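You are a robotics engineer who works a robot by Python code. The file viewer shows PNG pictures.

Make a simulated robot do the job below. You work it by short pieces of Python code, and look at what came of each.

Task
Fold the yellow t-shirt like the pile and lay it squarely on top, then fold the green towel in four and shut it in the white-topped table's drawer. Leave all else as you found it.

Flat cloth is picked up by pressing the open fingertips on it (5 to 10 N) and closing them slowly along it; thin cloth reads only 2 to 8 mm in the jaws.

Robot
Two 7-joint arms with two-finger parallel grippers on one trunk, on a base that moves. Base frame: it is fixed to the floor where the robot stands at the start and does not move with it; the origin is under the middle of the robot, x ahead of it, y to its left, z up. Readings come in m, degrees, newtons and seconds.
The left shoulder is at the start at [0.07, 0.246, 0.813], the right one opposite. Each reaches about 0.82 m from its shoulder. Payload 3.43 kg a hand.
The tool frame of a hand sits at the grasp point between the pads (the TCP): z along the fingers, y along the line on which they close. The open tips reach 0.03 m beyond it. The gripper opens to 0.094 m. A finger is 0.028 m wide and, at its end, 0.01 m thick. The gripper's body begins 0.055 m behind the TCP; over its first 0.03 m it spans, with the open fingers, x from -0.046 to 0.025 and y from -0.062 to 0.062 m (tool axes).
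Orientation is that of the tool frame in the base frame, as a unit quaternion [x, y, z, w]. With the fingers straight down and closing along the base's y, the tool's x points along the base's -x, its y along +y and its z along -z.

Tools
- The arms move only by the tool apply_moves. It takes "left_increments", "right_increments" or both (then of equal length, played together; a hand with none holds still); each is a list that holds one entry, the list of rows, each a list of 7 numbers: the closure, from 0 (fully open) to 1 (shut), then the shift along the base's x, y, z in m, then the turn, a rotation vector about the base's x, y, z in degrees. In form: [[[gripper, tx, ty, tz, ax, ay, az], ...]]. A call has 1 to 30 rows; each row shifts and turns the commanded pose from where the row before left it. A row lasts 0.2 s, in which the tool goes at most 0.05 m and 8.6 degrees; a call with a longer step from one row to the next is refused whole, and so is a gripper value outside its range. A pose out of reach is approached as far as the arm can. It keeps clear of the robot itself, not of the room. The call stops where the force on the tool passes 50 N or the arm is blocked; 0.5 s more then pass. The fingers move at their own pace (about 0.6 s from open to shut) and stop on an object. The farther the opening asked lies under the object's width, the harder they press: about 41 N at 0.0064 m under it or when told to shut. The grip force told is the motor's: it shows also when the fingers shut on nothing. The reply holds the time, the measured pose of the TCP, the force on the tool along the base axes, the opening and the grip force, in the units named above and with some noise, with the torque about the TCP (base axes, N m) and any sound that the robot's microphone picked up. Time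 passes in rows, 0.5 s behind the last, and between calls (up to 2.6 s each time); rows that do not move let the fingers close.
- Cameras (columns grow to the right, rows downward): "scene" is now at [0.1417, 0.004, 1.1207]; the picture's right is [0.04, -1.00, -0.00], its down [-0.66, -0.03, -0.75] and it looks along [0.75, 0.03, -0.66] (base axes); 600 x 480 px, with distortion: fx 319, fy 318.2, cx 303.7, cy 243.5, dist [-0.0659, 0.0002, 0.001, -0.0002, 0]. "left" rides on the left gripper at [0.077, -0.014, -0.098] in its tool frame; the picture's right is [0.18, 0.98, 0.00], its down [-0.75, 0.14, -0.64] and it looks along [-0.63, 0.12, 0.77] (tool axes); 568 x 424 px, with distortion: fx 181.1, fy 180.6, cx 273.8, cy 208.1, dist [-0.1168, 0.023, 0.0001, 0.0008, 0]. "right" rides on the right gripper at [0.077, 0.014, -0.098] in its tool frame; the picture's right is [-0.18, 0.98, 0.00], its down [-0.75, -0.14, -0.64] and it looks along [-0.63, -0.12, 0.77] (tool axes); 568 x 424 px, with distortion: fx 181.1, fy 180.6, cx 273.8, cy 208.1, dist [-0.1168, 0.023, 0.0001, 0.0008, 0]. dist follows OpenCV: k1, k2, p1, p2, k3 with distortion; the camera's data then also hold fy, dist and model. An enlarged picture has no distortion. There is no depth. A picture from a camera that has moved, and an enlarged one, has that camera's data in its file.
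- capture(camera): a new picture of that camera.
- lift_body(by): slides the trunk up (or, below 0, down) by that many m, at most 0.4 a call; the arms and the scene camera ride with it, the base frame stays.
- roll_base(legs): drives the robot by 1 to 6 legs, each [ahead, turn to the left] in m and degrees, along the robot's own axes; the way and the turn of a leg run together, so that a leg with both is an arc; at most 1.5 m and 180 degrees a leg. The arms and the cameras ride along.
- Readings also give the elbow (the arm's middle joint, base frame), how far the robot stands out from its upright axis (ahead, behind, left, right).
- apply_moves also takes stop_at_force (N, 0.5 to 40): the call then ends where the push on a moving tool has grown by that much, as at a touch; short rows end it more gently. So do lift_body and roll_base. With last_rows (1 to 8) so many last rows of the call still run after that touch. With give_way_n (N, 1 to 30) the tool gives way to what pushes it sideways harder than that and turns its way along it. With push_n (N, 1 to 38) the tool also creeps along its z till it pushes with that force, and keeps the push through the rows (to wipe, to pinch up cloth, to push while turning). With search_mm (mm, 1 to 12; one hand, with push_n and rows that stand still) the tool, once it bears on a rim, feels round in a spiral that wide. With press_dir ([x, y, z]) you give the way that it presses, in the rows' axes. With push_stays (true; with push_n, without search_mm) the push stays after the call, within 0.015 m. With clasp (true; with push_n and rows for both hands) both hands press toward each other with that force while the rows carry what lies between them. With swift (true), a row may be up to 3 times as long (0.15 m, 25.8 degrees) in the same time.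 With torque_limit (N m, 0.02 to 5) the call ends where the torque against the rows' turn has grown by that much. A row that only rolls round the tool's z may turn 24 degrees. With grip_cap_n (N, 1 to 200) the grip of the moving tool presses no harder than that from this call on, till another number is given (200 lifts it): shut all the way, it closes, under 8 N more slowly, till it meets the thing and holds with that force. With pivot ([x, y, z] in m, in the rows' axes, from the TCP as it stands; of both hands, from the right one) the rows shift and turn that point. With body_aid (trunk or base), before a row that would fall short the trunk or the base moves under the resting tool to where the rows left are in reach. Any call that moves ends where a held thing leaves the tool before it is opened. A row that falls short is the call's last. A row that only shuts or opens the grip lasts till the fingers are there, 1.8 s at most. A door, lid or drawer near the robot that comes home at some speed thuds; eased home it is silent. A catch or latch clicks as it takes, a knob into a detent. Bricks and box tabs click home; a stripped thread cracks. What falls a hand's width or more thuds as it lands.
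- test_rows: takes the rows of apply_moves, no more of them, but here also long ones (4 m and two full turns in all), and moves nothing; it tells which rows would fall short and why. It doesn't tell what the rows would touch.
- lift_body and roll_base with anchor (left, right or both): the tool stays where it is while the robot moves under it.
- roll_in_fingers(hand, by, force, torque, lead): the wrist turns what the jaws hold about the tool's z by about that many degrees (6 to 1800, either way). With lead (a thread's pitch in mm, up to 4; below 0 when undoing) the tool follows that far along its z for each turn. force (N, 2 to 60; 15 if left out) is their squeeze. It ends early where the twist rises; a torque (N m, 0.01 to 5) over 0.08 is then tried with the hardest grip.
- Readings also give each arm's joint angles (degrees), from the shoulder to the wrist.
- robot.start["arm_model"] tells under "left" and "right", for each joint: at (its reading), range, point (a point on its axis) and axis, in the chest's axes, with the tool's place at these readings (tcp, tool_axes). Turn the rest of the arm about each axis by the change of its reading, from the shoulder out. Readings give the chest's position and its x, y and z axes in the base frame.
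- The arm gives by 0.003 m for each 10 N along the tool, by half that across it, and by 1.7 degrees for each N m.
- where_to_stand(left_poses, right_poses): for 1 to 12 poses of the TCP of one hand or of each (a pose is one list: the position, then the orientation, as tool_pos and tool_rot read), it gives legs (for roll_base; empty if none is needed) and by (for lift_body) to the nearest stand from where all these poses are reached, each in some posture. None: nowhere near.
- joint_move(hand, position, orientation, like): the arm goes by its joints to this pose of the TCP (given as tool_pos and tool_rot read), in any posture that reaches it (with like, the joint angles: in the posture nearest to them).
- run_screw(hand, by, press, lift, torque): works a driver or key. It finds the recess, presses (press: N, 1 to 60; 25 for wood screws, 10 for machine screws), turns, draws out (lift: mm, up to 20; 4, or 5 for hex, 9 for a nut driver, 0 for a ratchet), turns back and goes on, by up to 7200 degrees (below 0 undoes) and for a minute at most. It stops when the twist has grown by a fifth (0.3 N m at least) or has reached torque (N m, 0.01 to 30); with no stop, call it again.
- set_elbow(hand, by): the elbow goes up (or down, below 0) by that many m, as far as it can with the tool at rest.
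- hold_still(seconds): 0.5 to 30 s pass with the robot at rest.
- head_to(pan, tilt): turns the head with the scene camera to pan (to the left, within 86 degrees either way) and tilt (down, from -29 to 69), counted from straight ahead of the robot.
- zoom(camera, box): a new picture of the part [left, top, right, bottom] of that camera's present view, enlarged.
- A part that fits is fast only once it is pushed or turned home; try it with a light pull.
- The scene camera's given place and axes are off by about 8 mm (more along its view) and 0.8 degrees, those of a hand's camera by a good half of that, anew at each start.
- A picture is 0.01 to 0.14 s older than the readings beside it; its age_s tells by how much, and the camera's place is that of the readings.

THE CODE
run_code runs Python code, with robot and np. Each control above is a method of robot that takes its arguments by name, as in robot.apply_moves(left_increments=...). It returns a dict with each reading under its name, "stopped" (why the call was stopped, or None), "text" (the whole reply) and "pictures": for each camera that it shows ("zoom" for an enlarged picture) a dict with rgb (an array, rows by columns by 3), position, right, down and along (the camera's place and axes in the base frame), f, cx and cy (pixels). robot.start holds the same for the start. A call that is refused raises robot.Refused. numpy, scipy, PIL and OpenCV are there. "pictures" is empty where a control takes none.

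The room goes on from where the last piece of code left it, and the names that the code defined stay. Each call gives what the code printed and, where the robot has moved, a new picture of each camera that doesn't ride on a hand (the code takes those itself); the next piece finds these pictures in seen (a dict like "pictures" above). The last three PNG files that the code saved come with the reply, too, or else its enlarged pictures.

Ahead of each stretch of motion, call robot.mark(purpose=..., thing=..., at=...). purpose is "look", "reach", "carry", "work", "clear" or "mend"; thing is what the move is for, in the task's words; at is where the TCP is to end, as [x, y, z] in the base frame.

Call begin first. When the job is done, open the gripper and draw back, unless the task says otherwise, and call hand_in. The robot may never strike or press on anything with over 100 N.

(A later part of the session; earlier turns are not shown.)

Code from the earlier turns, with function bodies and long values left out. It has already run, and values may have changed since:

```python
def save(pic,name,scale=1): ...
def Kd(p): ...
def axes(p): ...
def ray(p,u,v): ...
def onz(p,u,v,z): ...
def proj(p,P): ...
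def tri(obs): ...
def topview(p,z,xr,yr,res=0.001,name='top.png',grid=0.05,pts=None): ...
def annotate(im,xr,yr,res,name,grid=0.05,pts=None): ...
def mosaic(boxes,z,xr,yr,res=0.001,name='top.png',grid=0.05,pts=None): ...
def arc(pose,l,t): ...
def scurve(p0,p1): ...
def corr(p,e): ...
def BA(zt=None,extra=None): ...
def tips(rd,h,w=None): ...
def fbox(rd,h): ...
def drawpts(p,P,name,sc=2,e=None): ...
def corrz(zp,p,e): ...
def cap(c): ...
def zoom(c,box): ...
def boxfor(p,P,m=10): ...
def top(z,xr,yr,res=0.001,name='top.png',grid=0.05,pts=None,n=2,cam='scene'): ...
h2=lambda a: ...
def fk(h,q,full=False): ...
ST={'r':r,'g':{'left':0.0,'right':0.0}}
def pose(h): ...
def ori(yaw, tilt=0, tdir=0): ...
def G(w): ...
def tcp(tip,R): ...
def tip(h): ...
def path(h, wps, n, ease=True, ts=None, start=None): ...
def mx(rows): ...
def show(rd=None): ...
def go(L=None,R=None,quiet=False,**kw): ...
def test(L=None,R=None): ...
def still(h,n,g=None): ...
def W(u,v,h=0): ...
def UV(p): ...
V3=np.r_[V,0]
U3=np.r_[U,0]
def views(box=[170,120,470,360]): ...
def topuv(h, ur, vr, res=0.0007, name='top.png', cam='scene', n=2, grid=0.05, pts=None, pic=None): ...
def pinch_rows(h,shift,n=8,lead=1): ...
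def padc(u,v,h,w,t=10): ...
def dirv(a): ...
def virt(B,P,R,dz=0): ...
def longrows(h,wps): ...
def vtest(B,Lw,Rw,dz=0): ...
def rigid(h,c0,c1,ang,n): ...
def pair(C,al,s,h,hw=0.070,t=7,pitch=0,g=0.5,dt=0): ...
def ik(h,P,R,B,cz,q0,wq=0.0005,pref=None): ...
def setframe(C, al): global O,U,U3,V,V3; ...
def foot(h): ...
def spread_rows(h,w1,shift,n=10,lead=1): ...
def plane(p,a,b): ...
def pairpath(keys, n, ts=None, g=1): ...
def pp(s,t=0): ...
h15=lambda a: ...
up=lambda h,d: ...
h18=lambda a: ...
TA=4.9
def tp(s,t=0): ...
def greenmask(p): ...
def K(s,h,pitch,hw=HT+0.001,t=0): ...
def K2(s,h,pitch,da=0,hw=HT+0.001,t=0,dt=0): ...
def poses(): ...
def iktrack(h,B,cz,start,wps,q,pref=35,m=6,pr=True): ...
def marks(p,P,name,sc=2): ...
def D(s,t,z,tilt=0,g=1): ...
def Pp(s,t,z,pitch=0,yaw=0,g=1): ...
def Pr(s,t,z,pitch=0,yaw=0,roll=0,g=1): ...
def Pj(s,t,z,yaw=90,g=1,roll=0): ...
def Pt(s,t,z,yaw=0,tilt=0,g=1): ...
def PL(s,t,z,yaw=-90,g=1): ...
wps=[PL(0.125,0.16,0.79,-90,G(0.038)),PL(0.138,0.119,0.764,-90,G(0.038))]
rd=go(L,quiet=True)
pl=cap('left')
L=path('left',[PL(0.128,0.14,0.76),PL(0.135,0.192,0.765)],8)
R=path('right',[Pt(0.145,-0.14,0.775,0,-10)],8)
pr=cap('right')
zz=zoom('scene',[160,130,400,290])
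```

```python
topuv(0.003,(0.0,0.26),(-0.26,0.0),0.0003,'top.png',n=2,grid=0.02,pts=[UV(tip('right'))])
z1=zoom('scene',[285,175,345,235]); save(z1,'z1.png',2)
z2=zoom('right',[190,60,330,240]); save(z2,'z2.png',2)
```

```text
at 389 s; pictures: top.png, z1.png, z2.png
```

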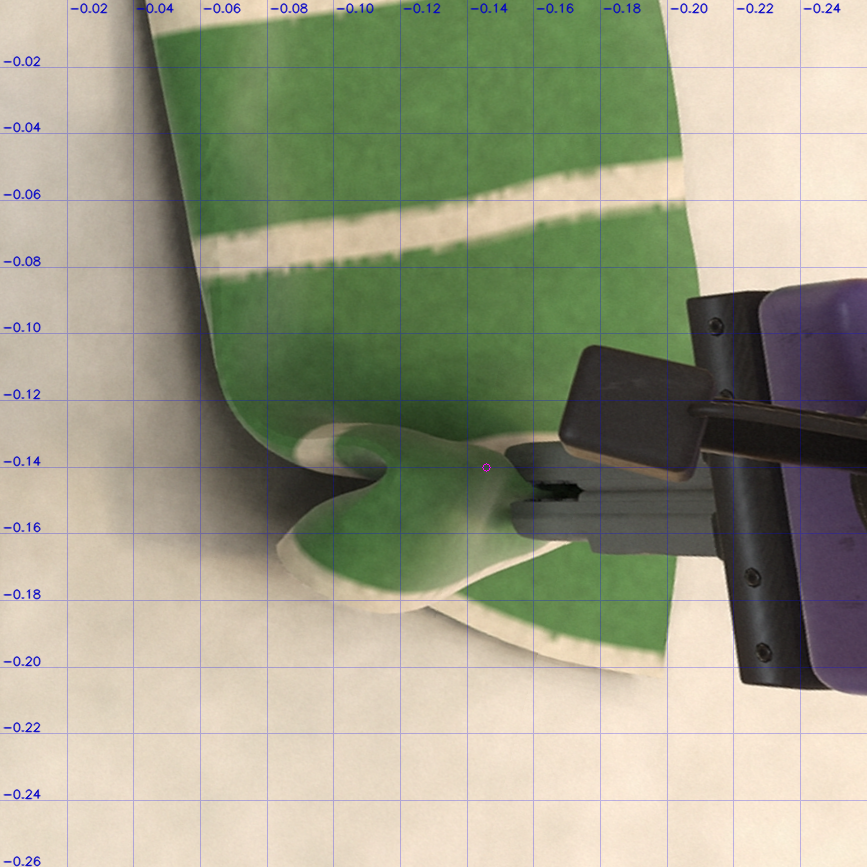

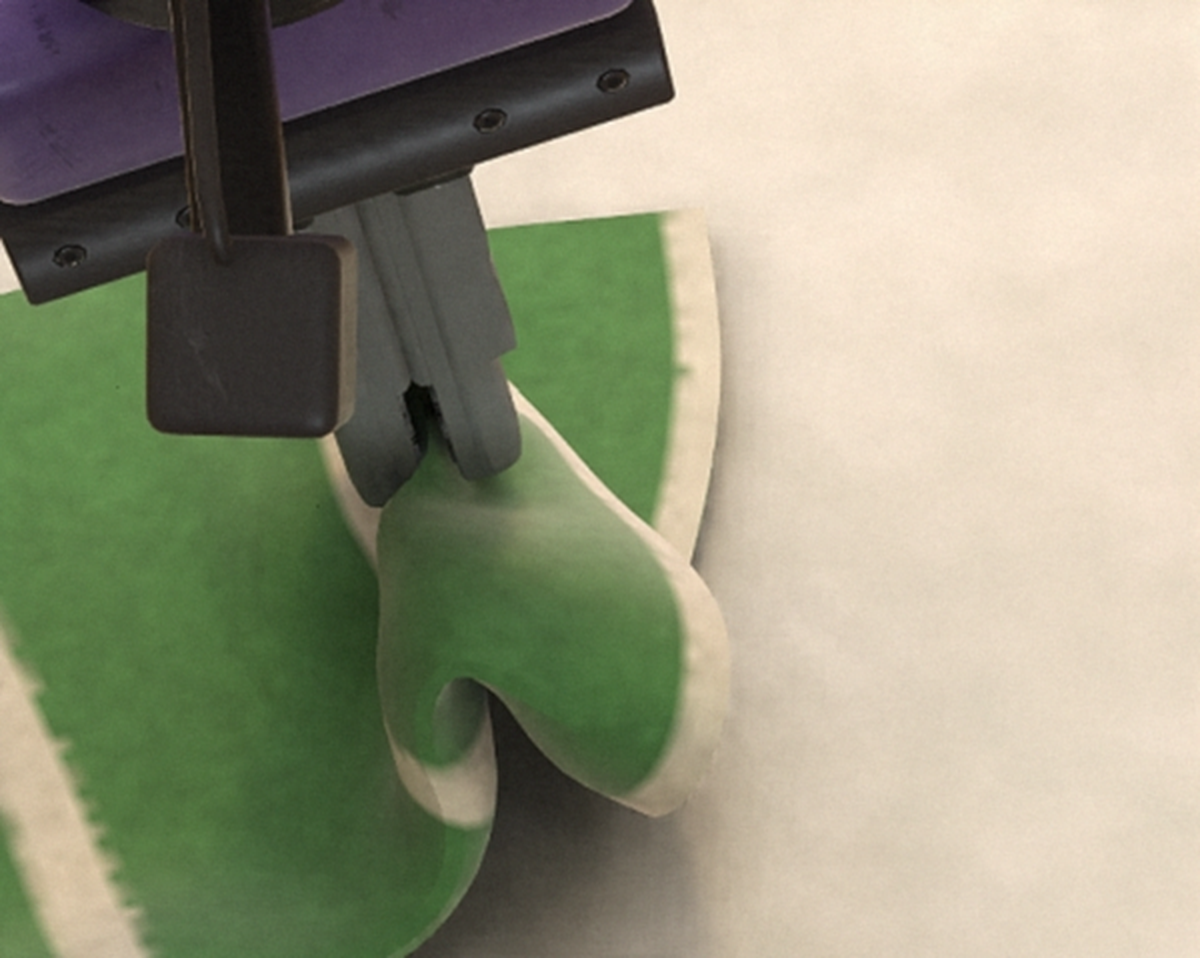

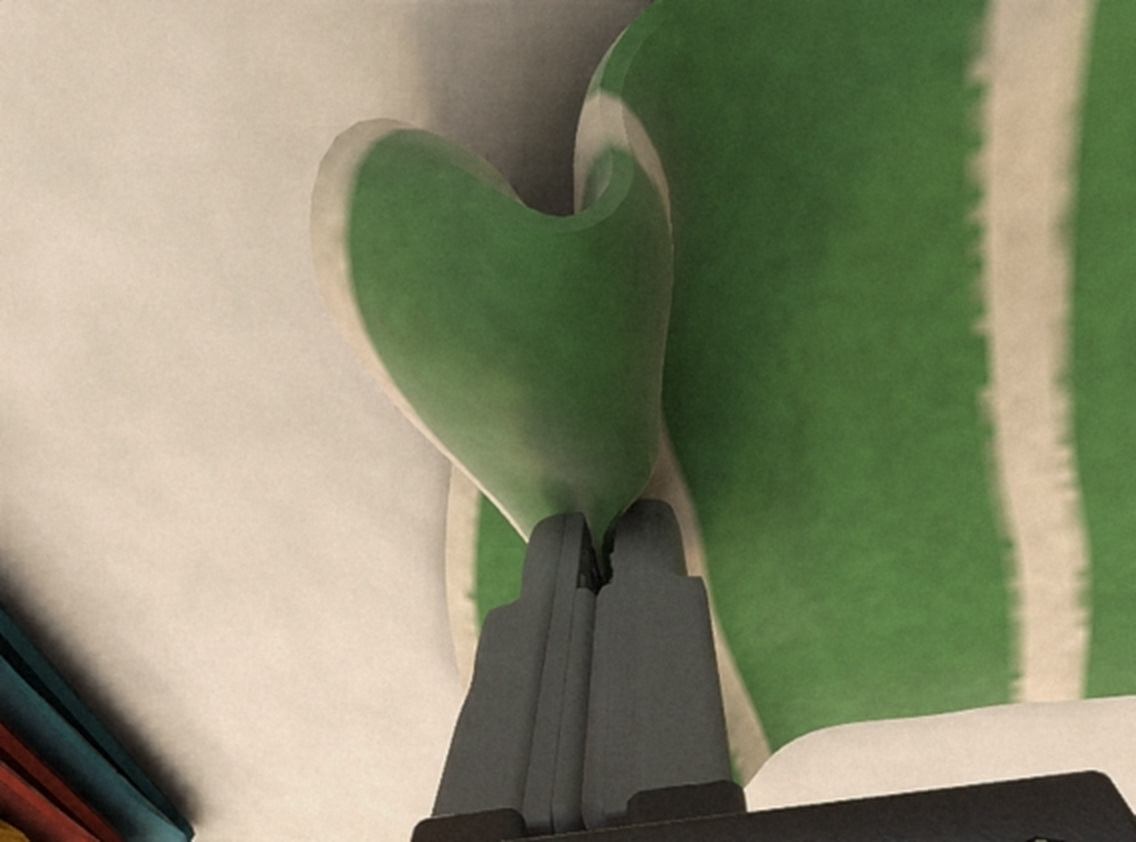

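```python
R=path('right',[Pt(0.132,-0.134,0.764,0,-6),Pt(0.128,-0.133,0.751,0,0)],6)
L=path('left',[PL(0.135,0.197,0.763)],6)
go(L,R,stop_at_force=6)
ST['g']['right']=G(0.0043)
go(None,still('right',2)+spread_rows('right',0.054,-V3*0.025,n=9),push_n=4)
pr=cap('right'); save(pr,'r.png',2)
zz=zoom('scene',[160,130,400,290]); save(zz,'s.png',2)
```

```text
t 390.9 stopped: None
left tip [0.7792 0.5128 0.7629] F [0.2, -0.1, -0.4] w 0.0047 gf 6.3 q [84.1, 33.5, 74.6, 71.1, -65.2, -83.1, -28.0] elb [0.483, 0.6591, 1.099]
right tip [0.8021 0.184  0.7547] F [2.7, 0.5, 6.2] w 0.0041 gf 41.7 q [77.7, 22.3, 83.2, 67.1, -71.4, -89.1, 72.9] elb [0.56, -0.047, 1.071]
base [0.1913, 0.252, 5.0] chest z 1.1362
>> left joints allow a turn about the tool's z of: [140.0, -250.0]
>> right joints allow a turn about the tool's z of: [150.0, -240.0]
>> stops so far: 1
t 393.8 stopped: None
left tip [0.7795 0.513  0.7627] F [0.3, -0.1, -0.1] w 0.0047 gf 6.2 q [84.1, 33.5, 74.6, 71.1, -65.2, -83.1, -28.0] elb [0.483, 0.66, 1.099]
right tip [0.8031 0.1596 0.7524] F [0.3, 1.6, 3.1] w 0.0536 gf 0.8 q [78.0, 26.3, 82.5, 69.4, -71.0, -87.6, 70.6] elb [0.556, -0.067, 1.073]
base [0.1912, 0.252, 5.0] chest z 1.1361
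>> right joints allow a turn about the tool's z of: [110.0, -240.0]
>> stops so far: 1
at 394 s; pictures: scene, r.png, s.png
```

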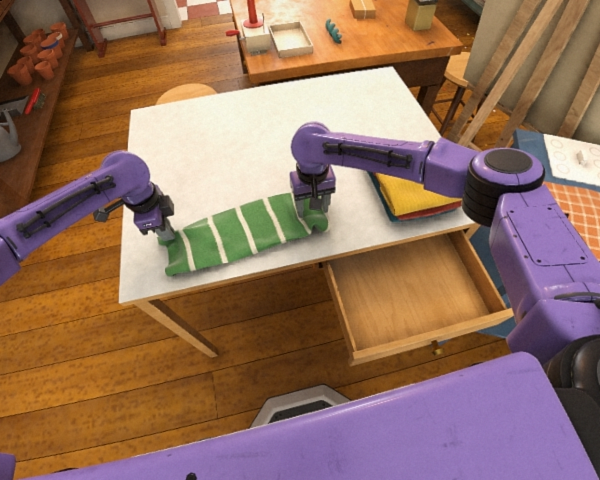

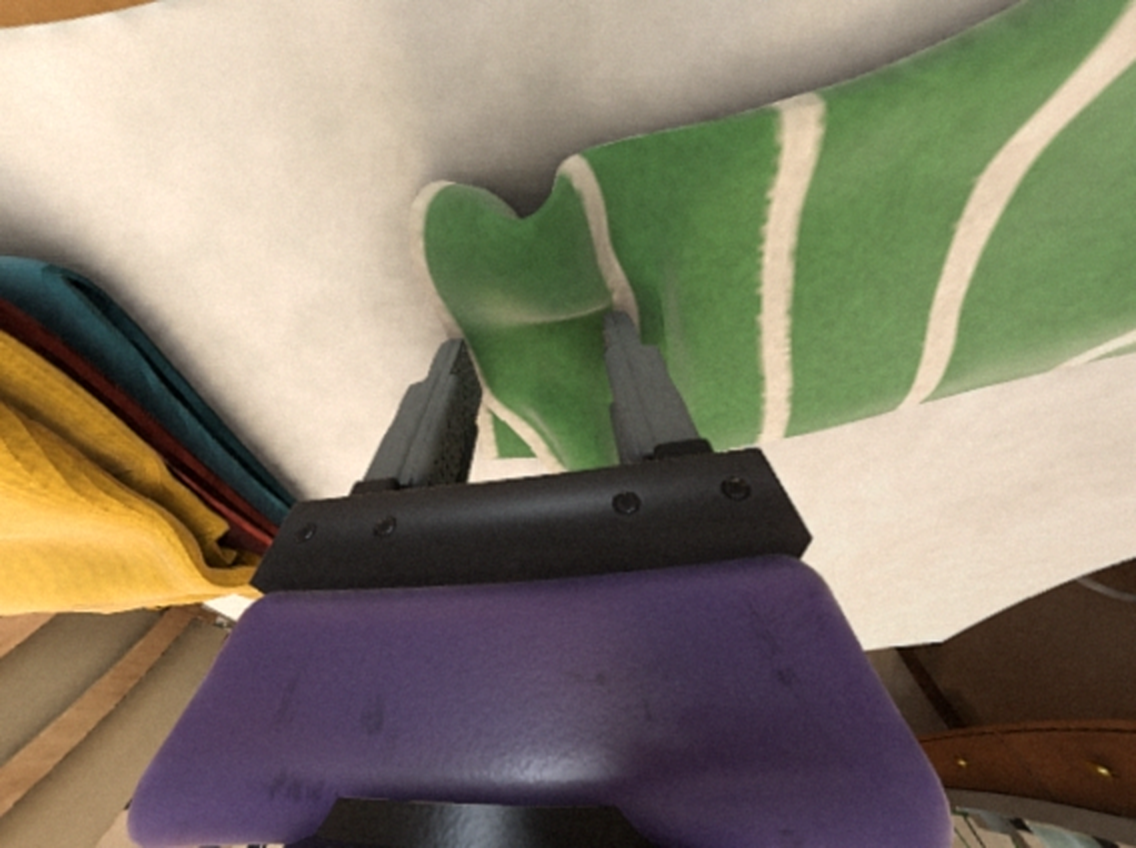

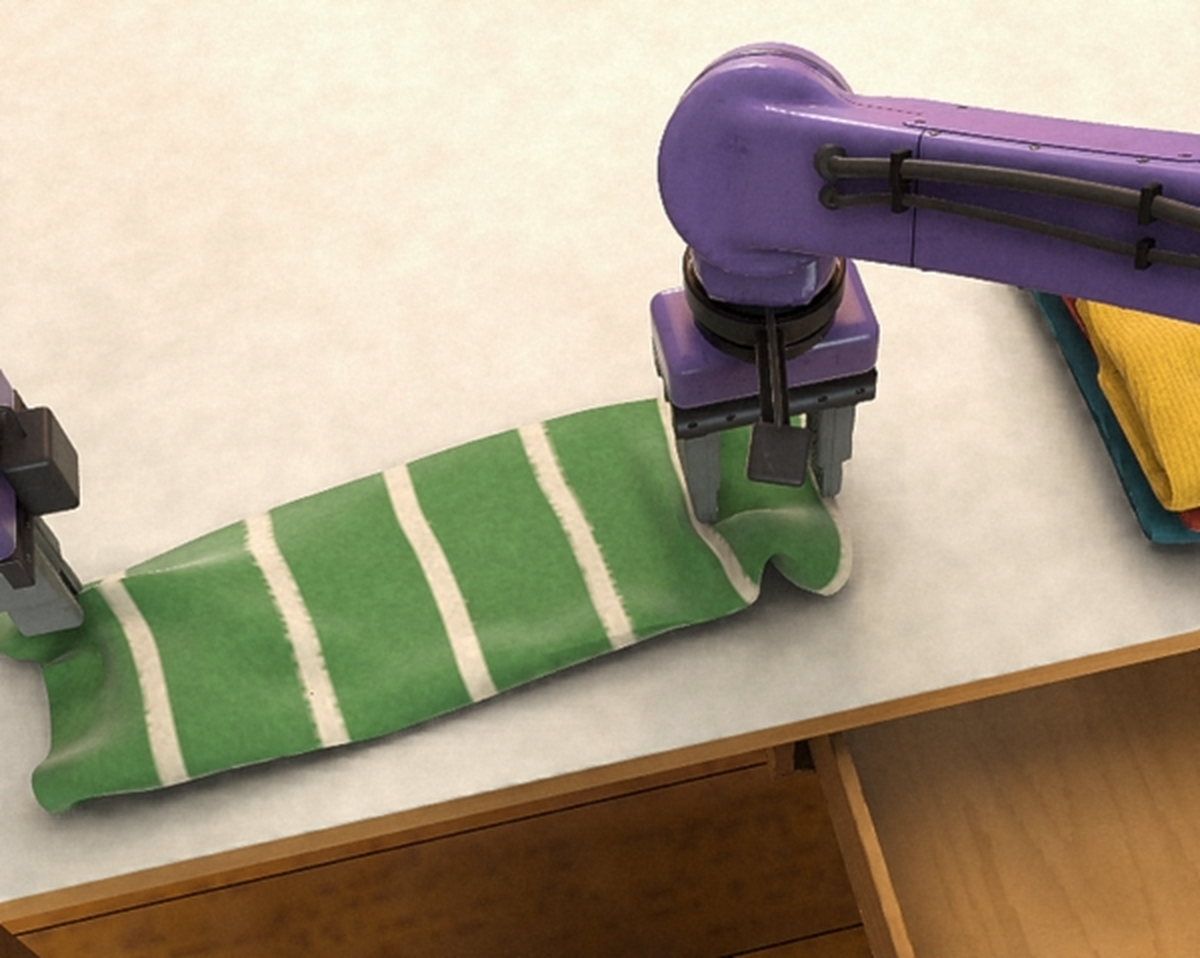

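```python
R=path('right',[Pt(0.128,-0.162,0.785,0,0,G(0.058)),Pt(0.135,-0.205,0.815,25,0,G(0.058))],8)
go(None,R)
pr=cap('right'); save(pr,'r.png',2)
zz=zoom('scene',[160,130,400,290]); save(zz,'s.png',2)
topuv(0.006,(0.0,0.26),(-0.26,0.0),0.0003,'top.png',n=2,grid=0.02)
```

```text
t 395.8 stopped: None
left tip [0.7796 0.5128 0.7626] F [0.0, 0.1, -0.2] w 0.0047 gf 6.0 q [84.0, 33.4, 74.6, 71.0, -65.3, -83.0, -28.1] elb [0.483, 0.659, 1.1]
right tip [0.8146 0.1112 0.8139] F [0.4, 0.3, 0.3] w 0.0578 gf 0.1 q [82.6, 34.4, 85.9, 74.7, -65.5, -95.5, 44.6] elb [0.546, -0.105, 1.099]
base [0.1912, 0.252, 5.0] chest z 1.1369
>> right joints allow a turn about the tool's z of: [190.0, -220.0]
>> stops so far: 1
at 396 s; pictures: scene, r.png, s.png, top.png
```

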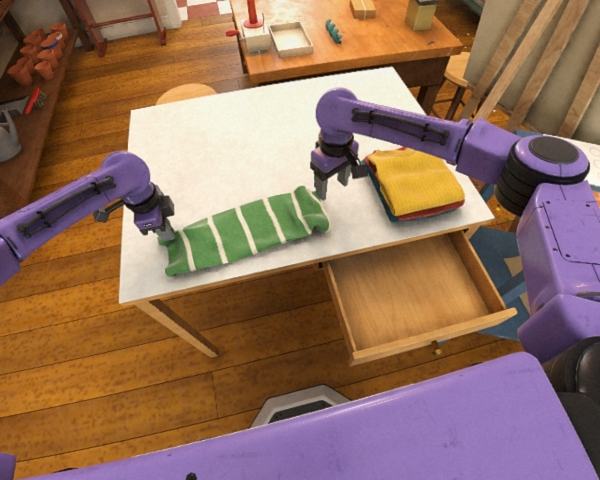

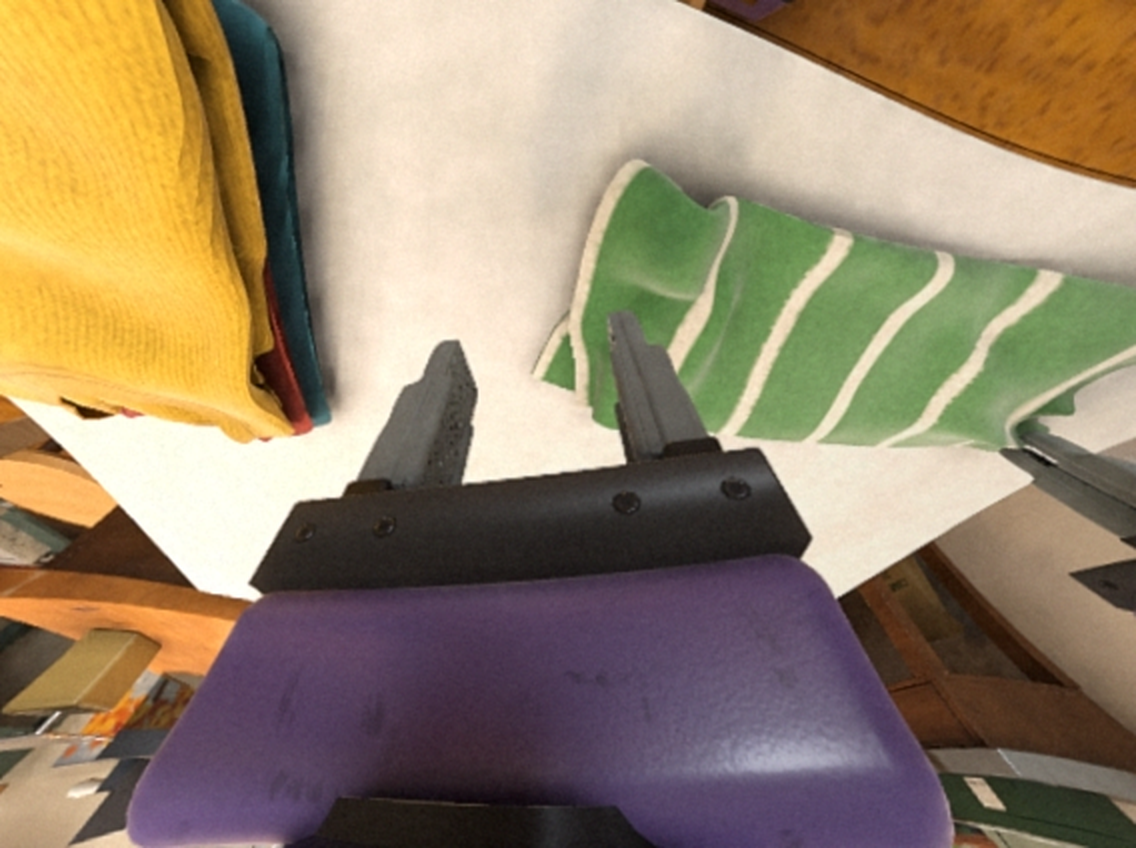

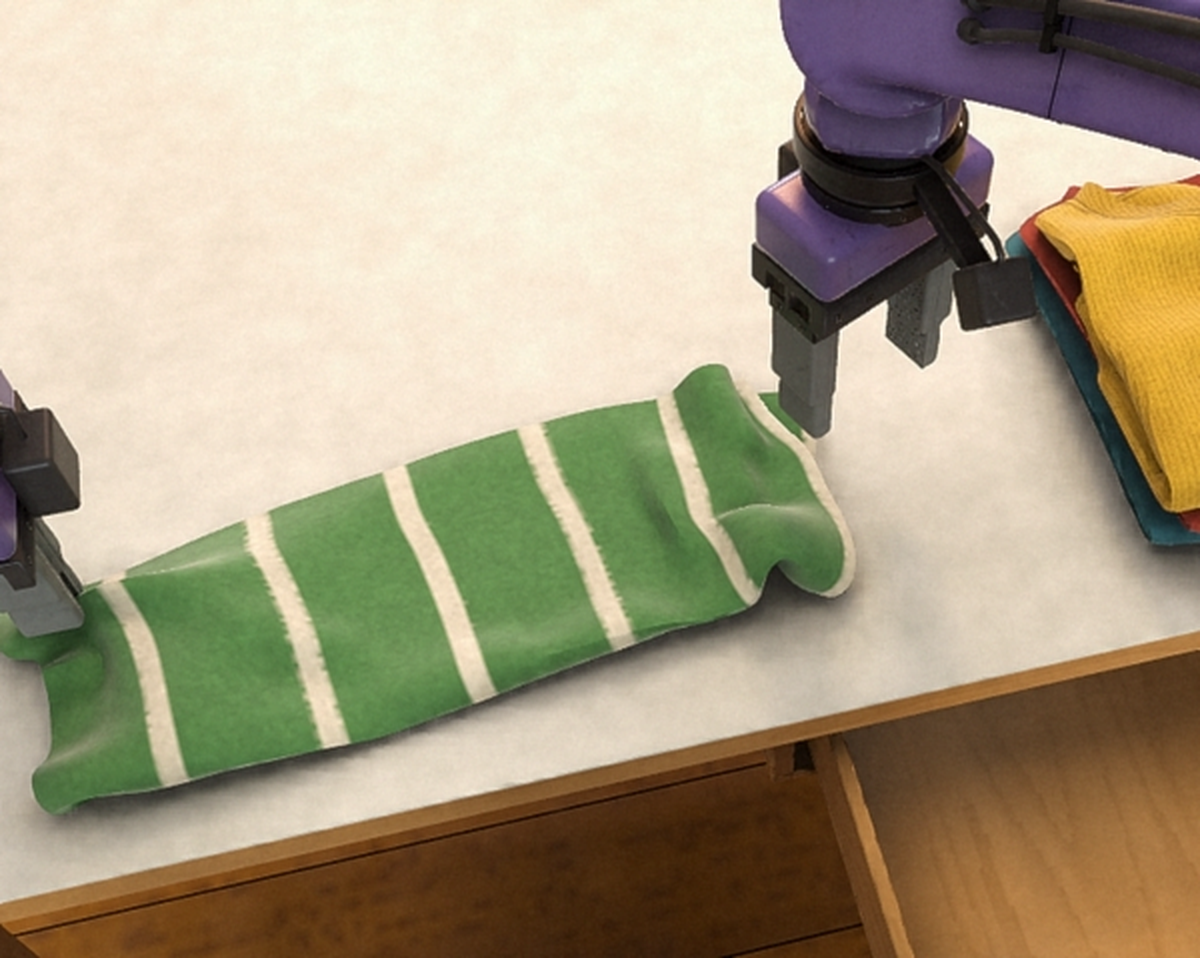

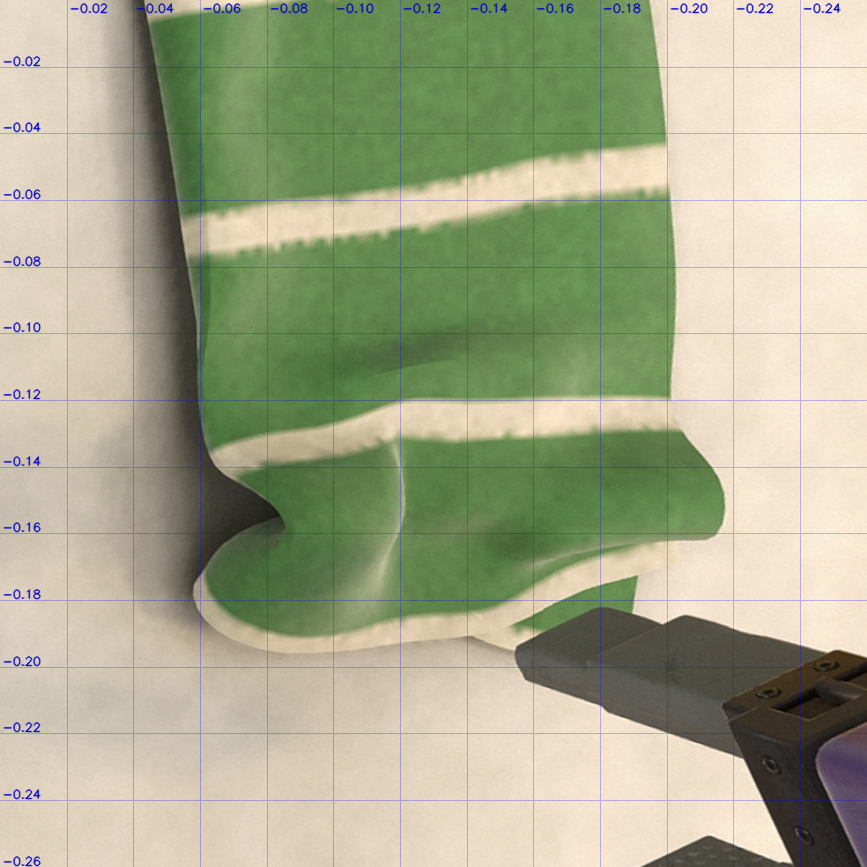

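```python
YW=4
wps=[Pt(0.138,-0.15,0.79,10,0,G(0.078)),Pt(0.14,-0.138,0.756,YW,0,G(0.078))]
R=path('right',wps,9)
L=path('left',[PL(0.135,0.197,0.7485)],9)
test(L,R)
robot.mark(purpose='reach',thing='green towel',at=[float(x) for x in tcp(*wps[-1][:2])])
go(L,R)
pr=cap('right'); save(pr,'r0.png',2)
zz=zoom('scene',[260,150,380,260]); save(zz,'s.png',1.6)
```

```text
L (np.float64(0.002), np.float64(0.05))
R (np.float64(0.0149), np.float64(2.99))
every row is in reach
t 398.0 stopped: None
left tip [0.7791 0.513  0.7486] F [0.1, 0.2, 0.6] w 0.0047 gf 6.6 q [83.0, 32.9, 73.9, 70.2, -66.7, -80.9, -28.4] elb [0.483, 0.657, 1.094]
right tip [0.8127 0.1791 0.7558] F [0.6, 0.3, 1.3] w 0.0778 gf 0.0 q [78.1, 21.4, 82.9, 63.7, -69.8, -89.0, 66.2] elb [0.562, -0.043, 1.072]
base [0.1912, 0.252, 5.0] chest z 1.1362
>> left joints allow a turn about the tool's z of: [140.0, -250.0]
>> right joints allow a turn about the tool's z of: [110.0, -230.0]
>> stops so far: 1
at 398 s; pictures: scene, r0.png, s.png
```

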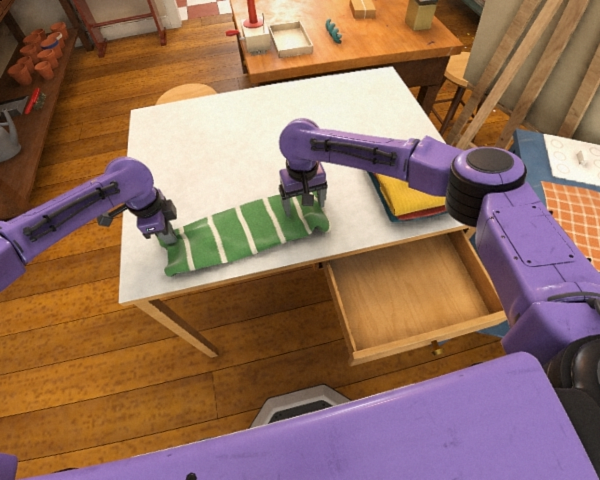

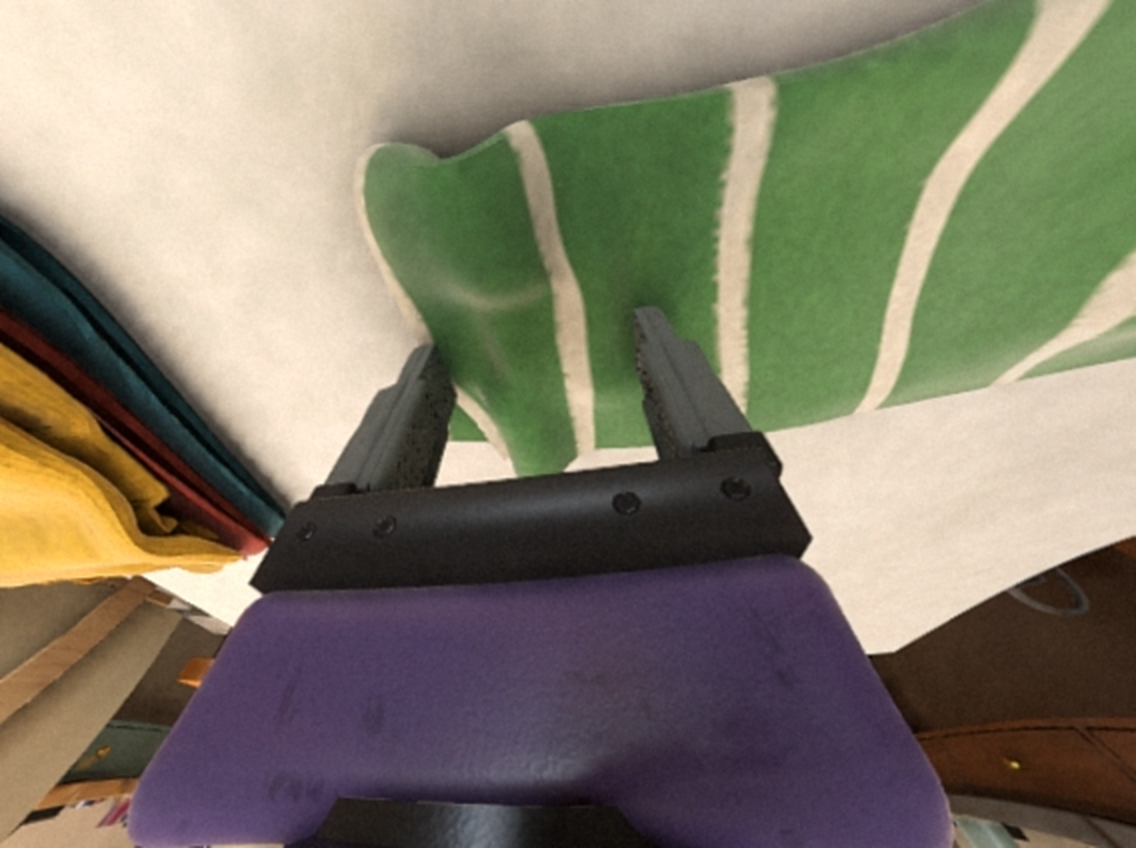

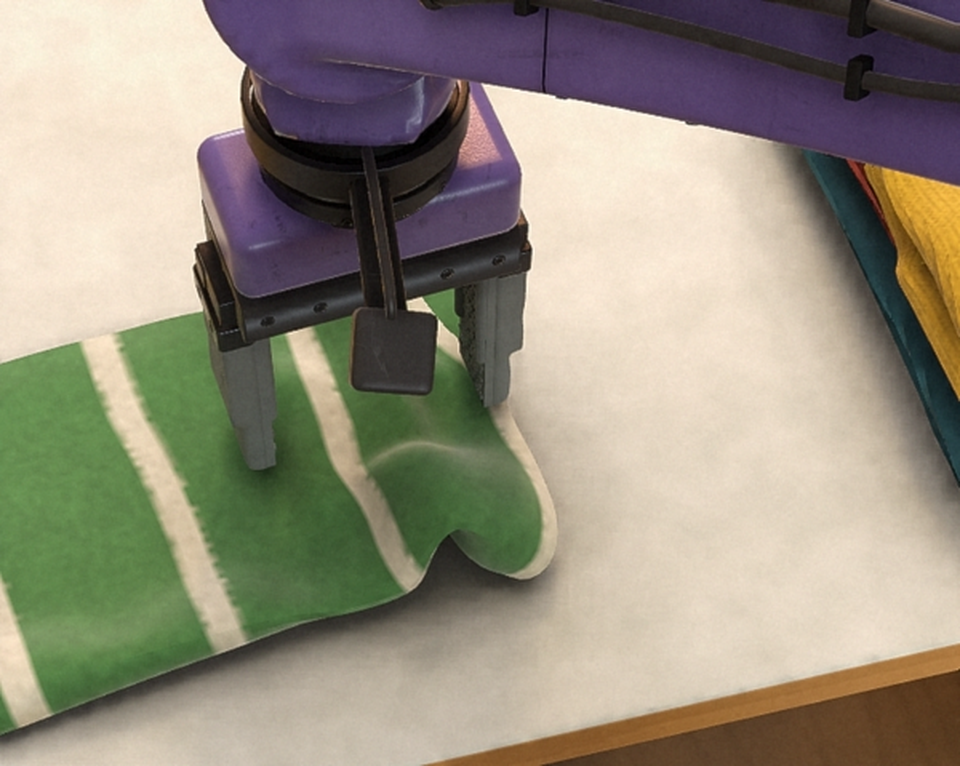

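```python
R=path('right',[Pt(0.14,-0.134,0.758,YW,0,G(0.078)),Pt(0.14,-0.132,0.7535,YW,0,G(0.078))],3)
L=path('left',[PL(0.135,0.197,0.746)],3)
go(L,R,quiet=True)
R=still('right',4)+pinch_rows('right',dirv(TA+YW+90)*0.0345,n=12,lead=0)
ST['g']['left']=G(0.0047)
L=still('left',4)+spread_rows('left',0.038,U3*0.0165,n=8)
L+=[[G(0.038),0,0,0,0,0,0]]*(len(R)-len(L))
robot.mark(purpose='work',thing='green towel',at=[float(x) for x in pose('right')[0]+V3*0.034])
go(L,R,push_n=8.5)
pr=cap('right'); save(pr,'r.png',2)
zz=zoom('scene',[260,150,380,260]); save(zz,'s.png',1.6)
pl=cap('left'); save(pl,'l.png',2)
```

```text
t 403.1 stopped: None
left tip [0.7954 0.5134 0.7436] F [-2.2, -0.4, 8.7] w 0.0373 gf 0.0 q [81.7, 28.9, 74.2, 62.3, -64.5, -80.8, -32.7] elb [0.493, 0.639, 1.087]
right tip [0.8076 0.2176 0.7486] F [0.9, -2.8, 9.1] w 0.011 gf 38.1 q [78.2, 15.1, 80.8, 59.4, -69.6, -86.8, 67.5] elb [0.565, -0.011, 1.07]
base [0.1912, 0.252, 5.0] chest z 1.1363
>> left joints allow a turn about the tool's z of: [140.0, -250.0]
>> right joints allow a turn about the tool's z of: [110.0, -230.0]
>> stops so far: 1
at 403 s; pictures: scene, r.png, s.png, l.png
```

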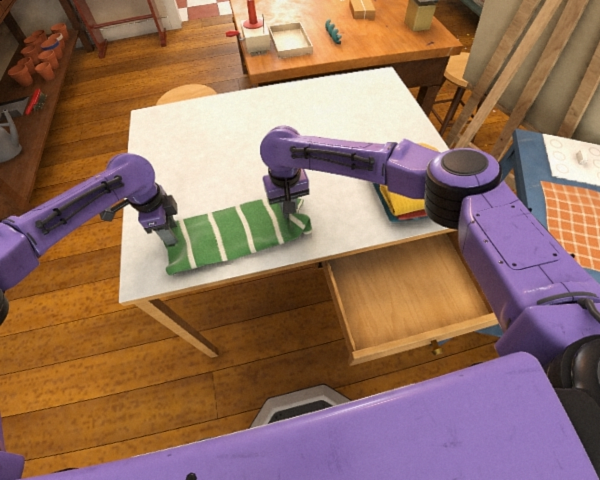

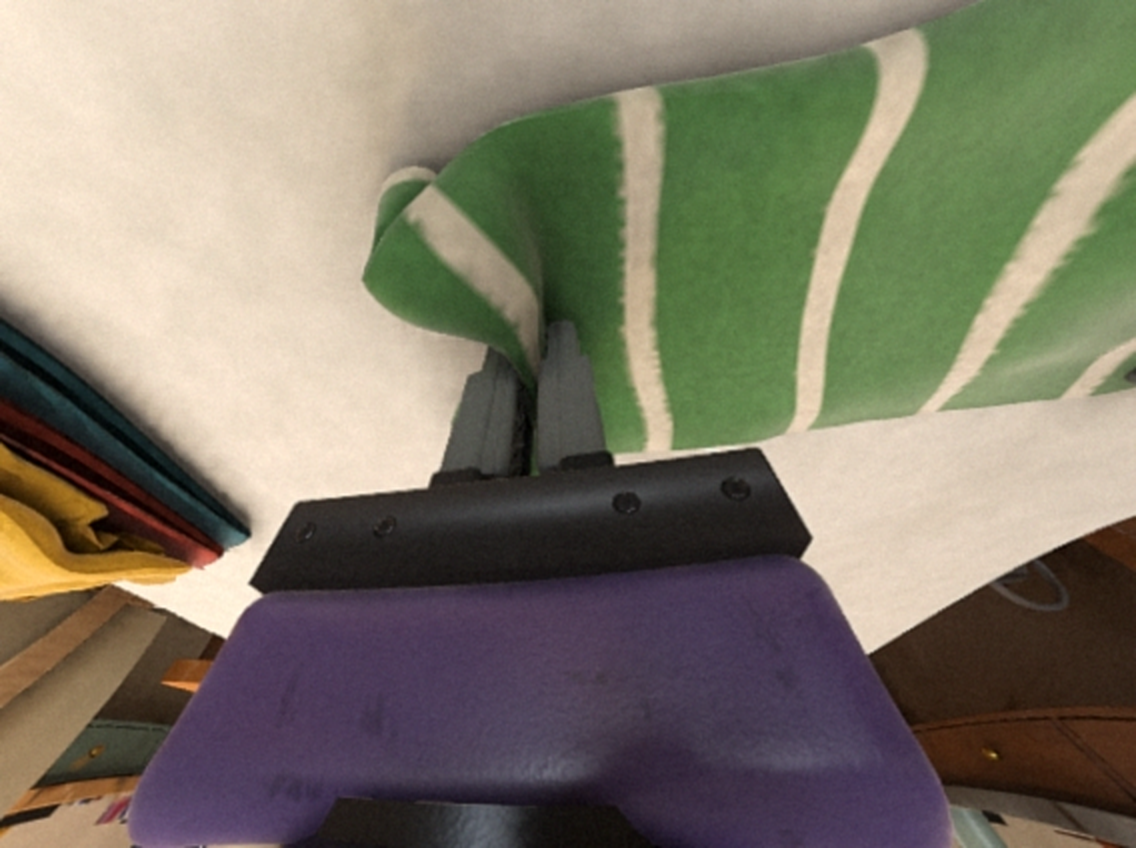

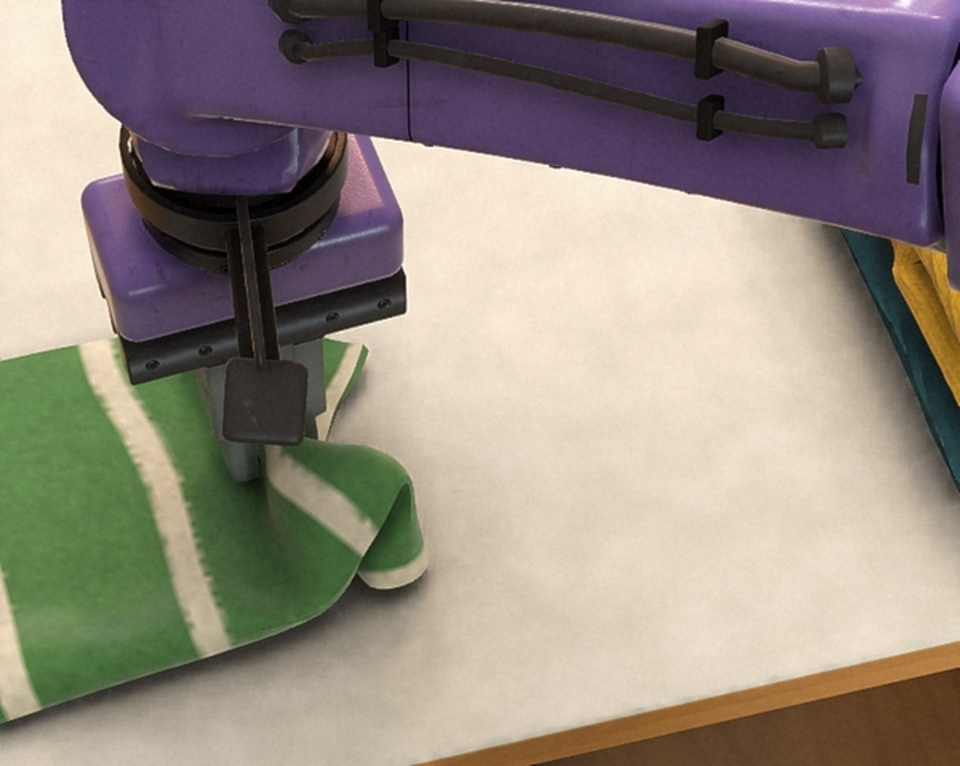

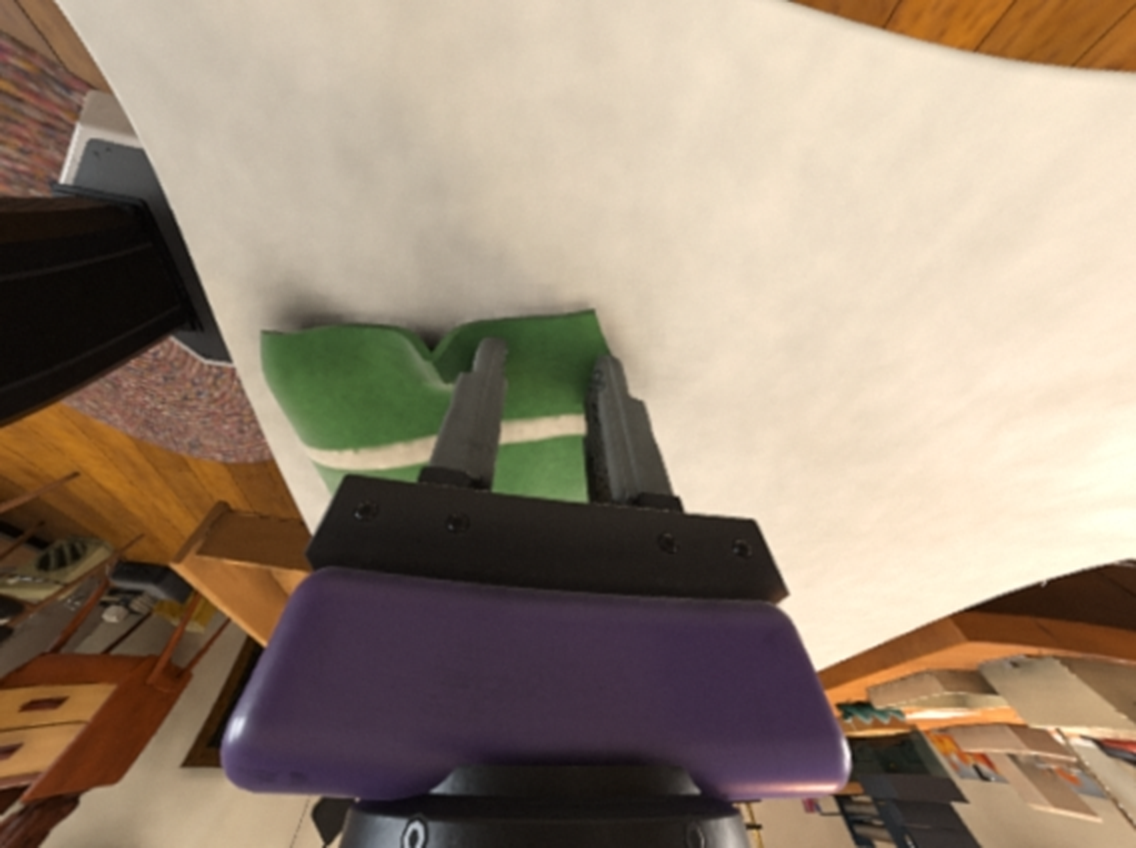

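```python
L=path('left',[PL(0.145,0.205,0.785,-90,G(0.04)),PL(0.06,0.27,0.83,-90,G(0.045))],9)
wps=[Pt(0.138,-0.09,0.80,4,5),Pt(0.125,-0.04,0.96,0,12),Pt(0.10,-0.03,1.11,-15,15)]
R=still('right',2)+path('right',wps,19)
L+=[[G(0.045),0,0,0,0,0,0]]*(len(R)-len(L))
test(L,R)
robot.mark(purpose='work',thing='green towel',at=[float(x) for x in tcp(*wps[-1][:2])])
go(L,R)
pr=cap('right'); save(pr,'r.png',2)
zz=zoom('scene',[170,60,370,280]); save(zz,'s.png',2)
```

```text
L (np.float64(0.0264), np.float64(0.07))
R (np.float64(0.0229), np.float64(2.28))
every row is in reach
t 408.7 stopped: None
left tip [0.6996 0.5799 0.825 ] F [0.3, 0.4, -0.1] w 0.0432 gf 0.0 q [93.9, 56.8, 72.0, 98.0, -64.8, -88.5, -22.8] elb [0.403, 0.744, 1.137]
right tip [0.7637 0.2845 1.106 ] F [-0.1, 0.5, -1.0] w 0.0106 gf 36.3 q [111.3, 20.9, 91.4, 74.2, -33.8, -108.2, 105.2] elb [0.549, -0.041, 1.236]
base [0.1912, 0.252, 5.0] chest z 1.1361
>> left joints allow a turn about the tool's z of: [150.0, -280.0]
>> right joints allow a turn about the tool's z of: [120.0, -310.0]
>> stops so far: 1
at 410 s; pictures: scene, r.png, s.png
```

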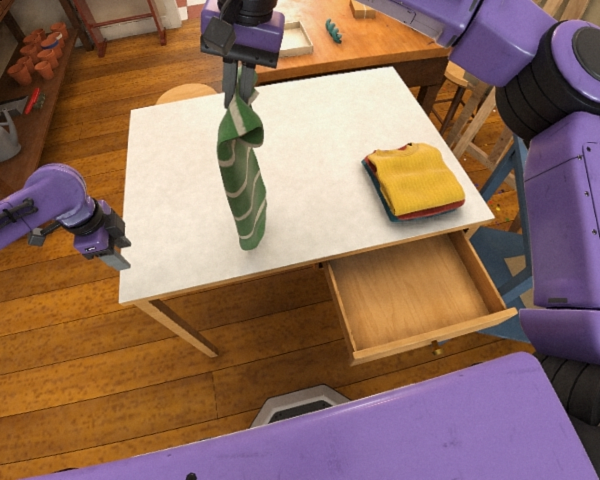

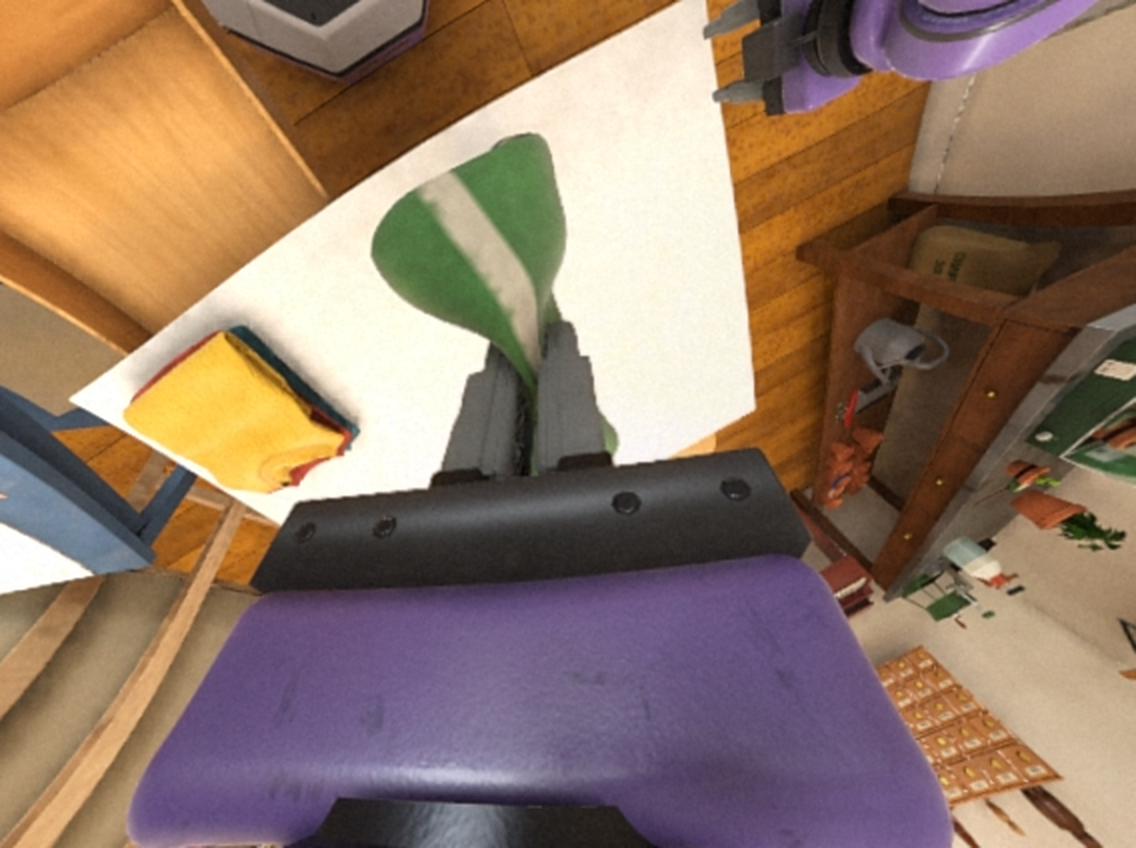

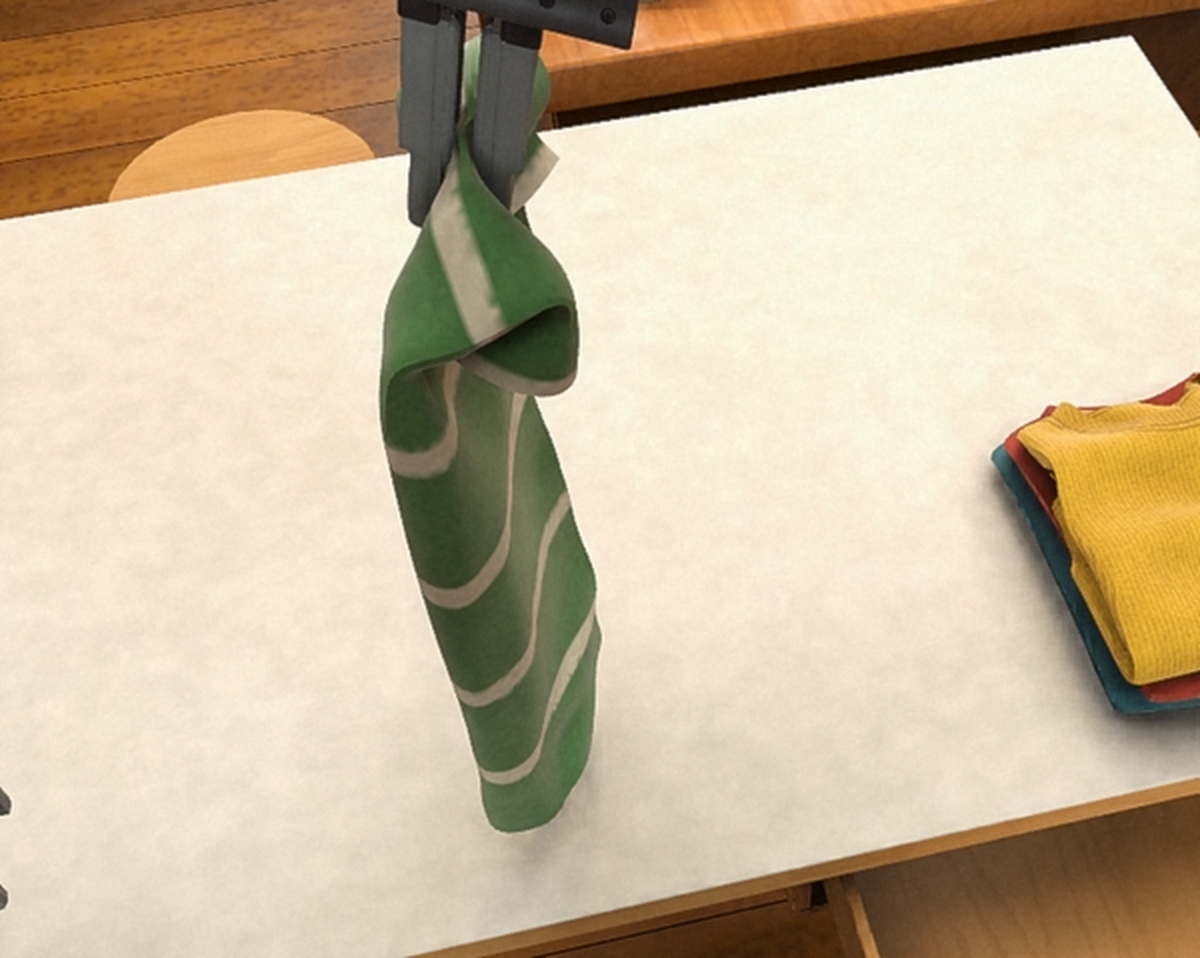

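```python
for u,v in [(520,832),(600,640)]:
    print([np.round(UV(onz(zz,u/2,v/2,z_)),3) for z_ in (0.765,0.78,0.795)])
print(UV(tip('right')))
z2=zoom('scene',[215,180,295,265]); save(z2,'z2.png',1.6)
z1=zoom('scene',[205,75,285,165]); save(z1,'z1.png',1.6)
S=-0.118
wps=[Pt(-0.02,-0.13,1.105,-8,10),Pt(S,-0.30,1.08,0,5),Pt(S,-0.44,1.035,0,0),Pt(S,-0.482,0.995,0,0)]
R=path('right',wps,22); test(None,R)
```

```text
[array([0.045, 0.012]), array([0.036, 0.011]), array([0.027, 0.01 ])]
[array([ 0.162, -0.055]), array([ 0.151, -0.054]), array([ 0.139, -0.054])]
[ 0.0996 -0.0291]
R (np.float64(0.0302), np.float64(1.53))
every row is in reach
at 411 s; pictures: scene, z2.png, z1.png
```

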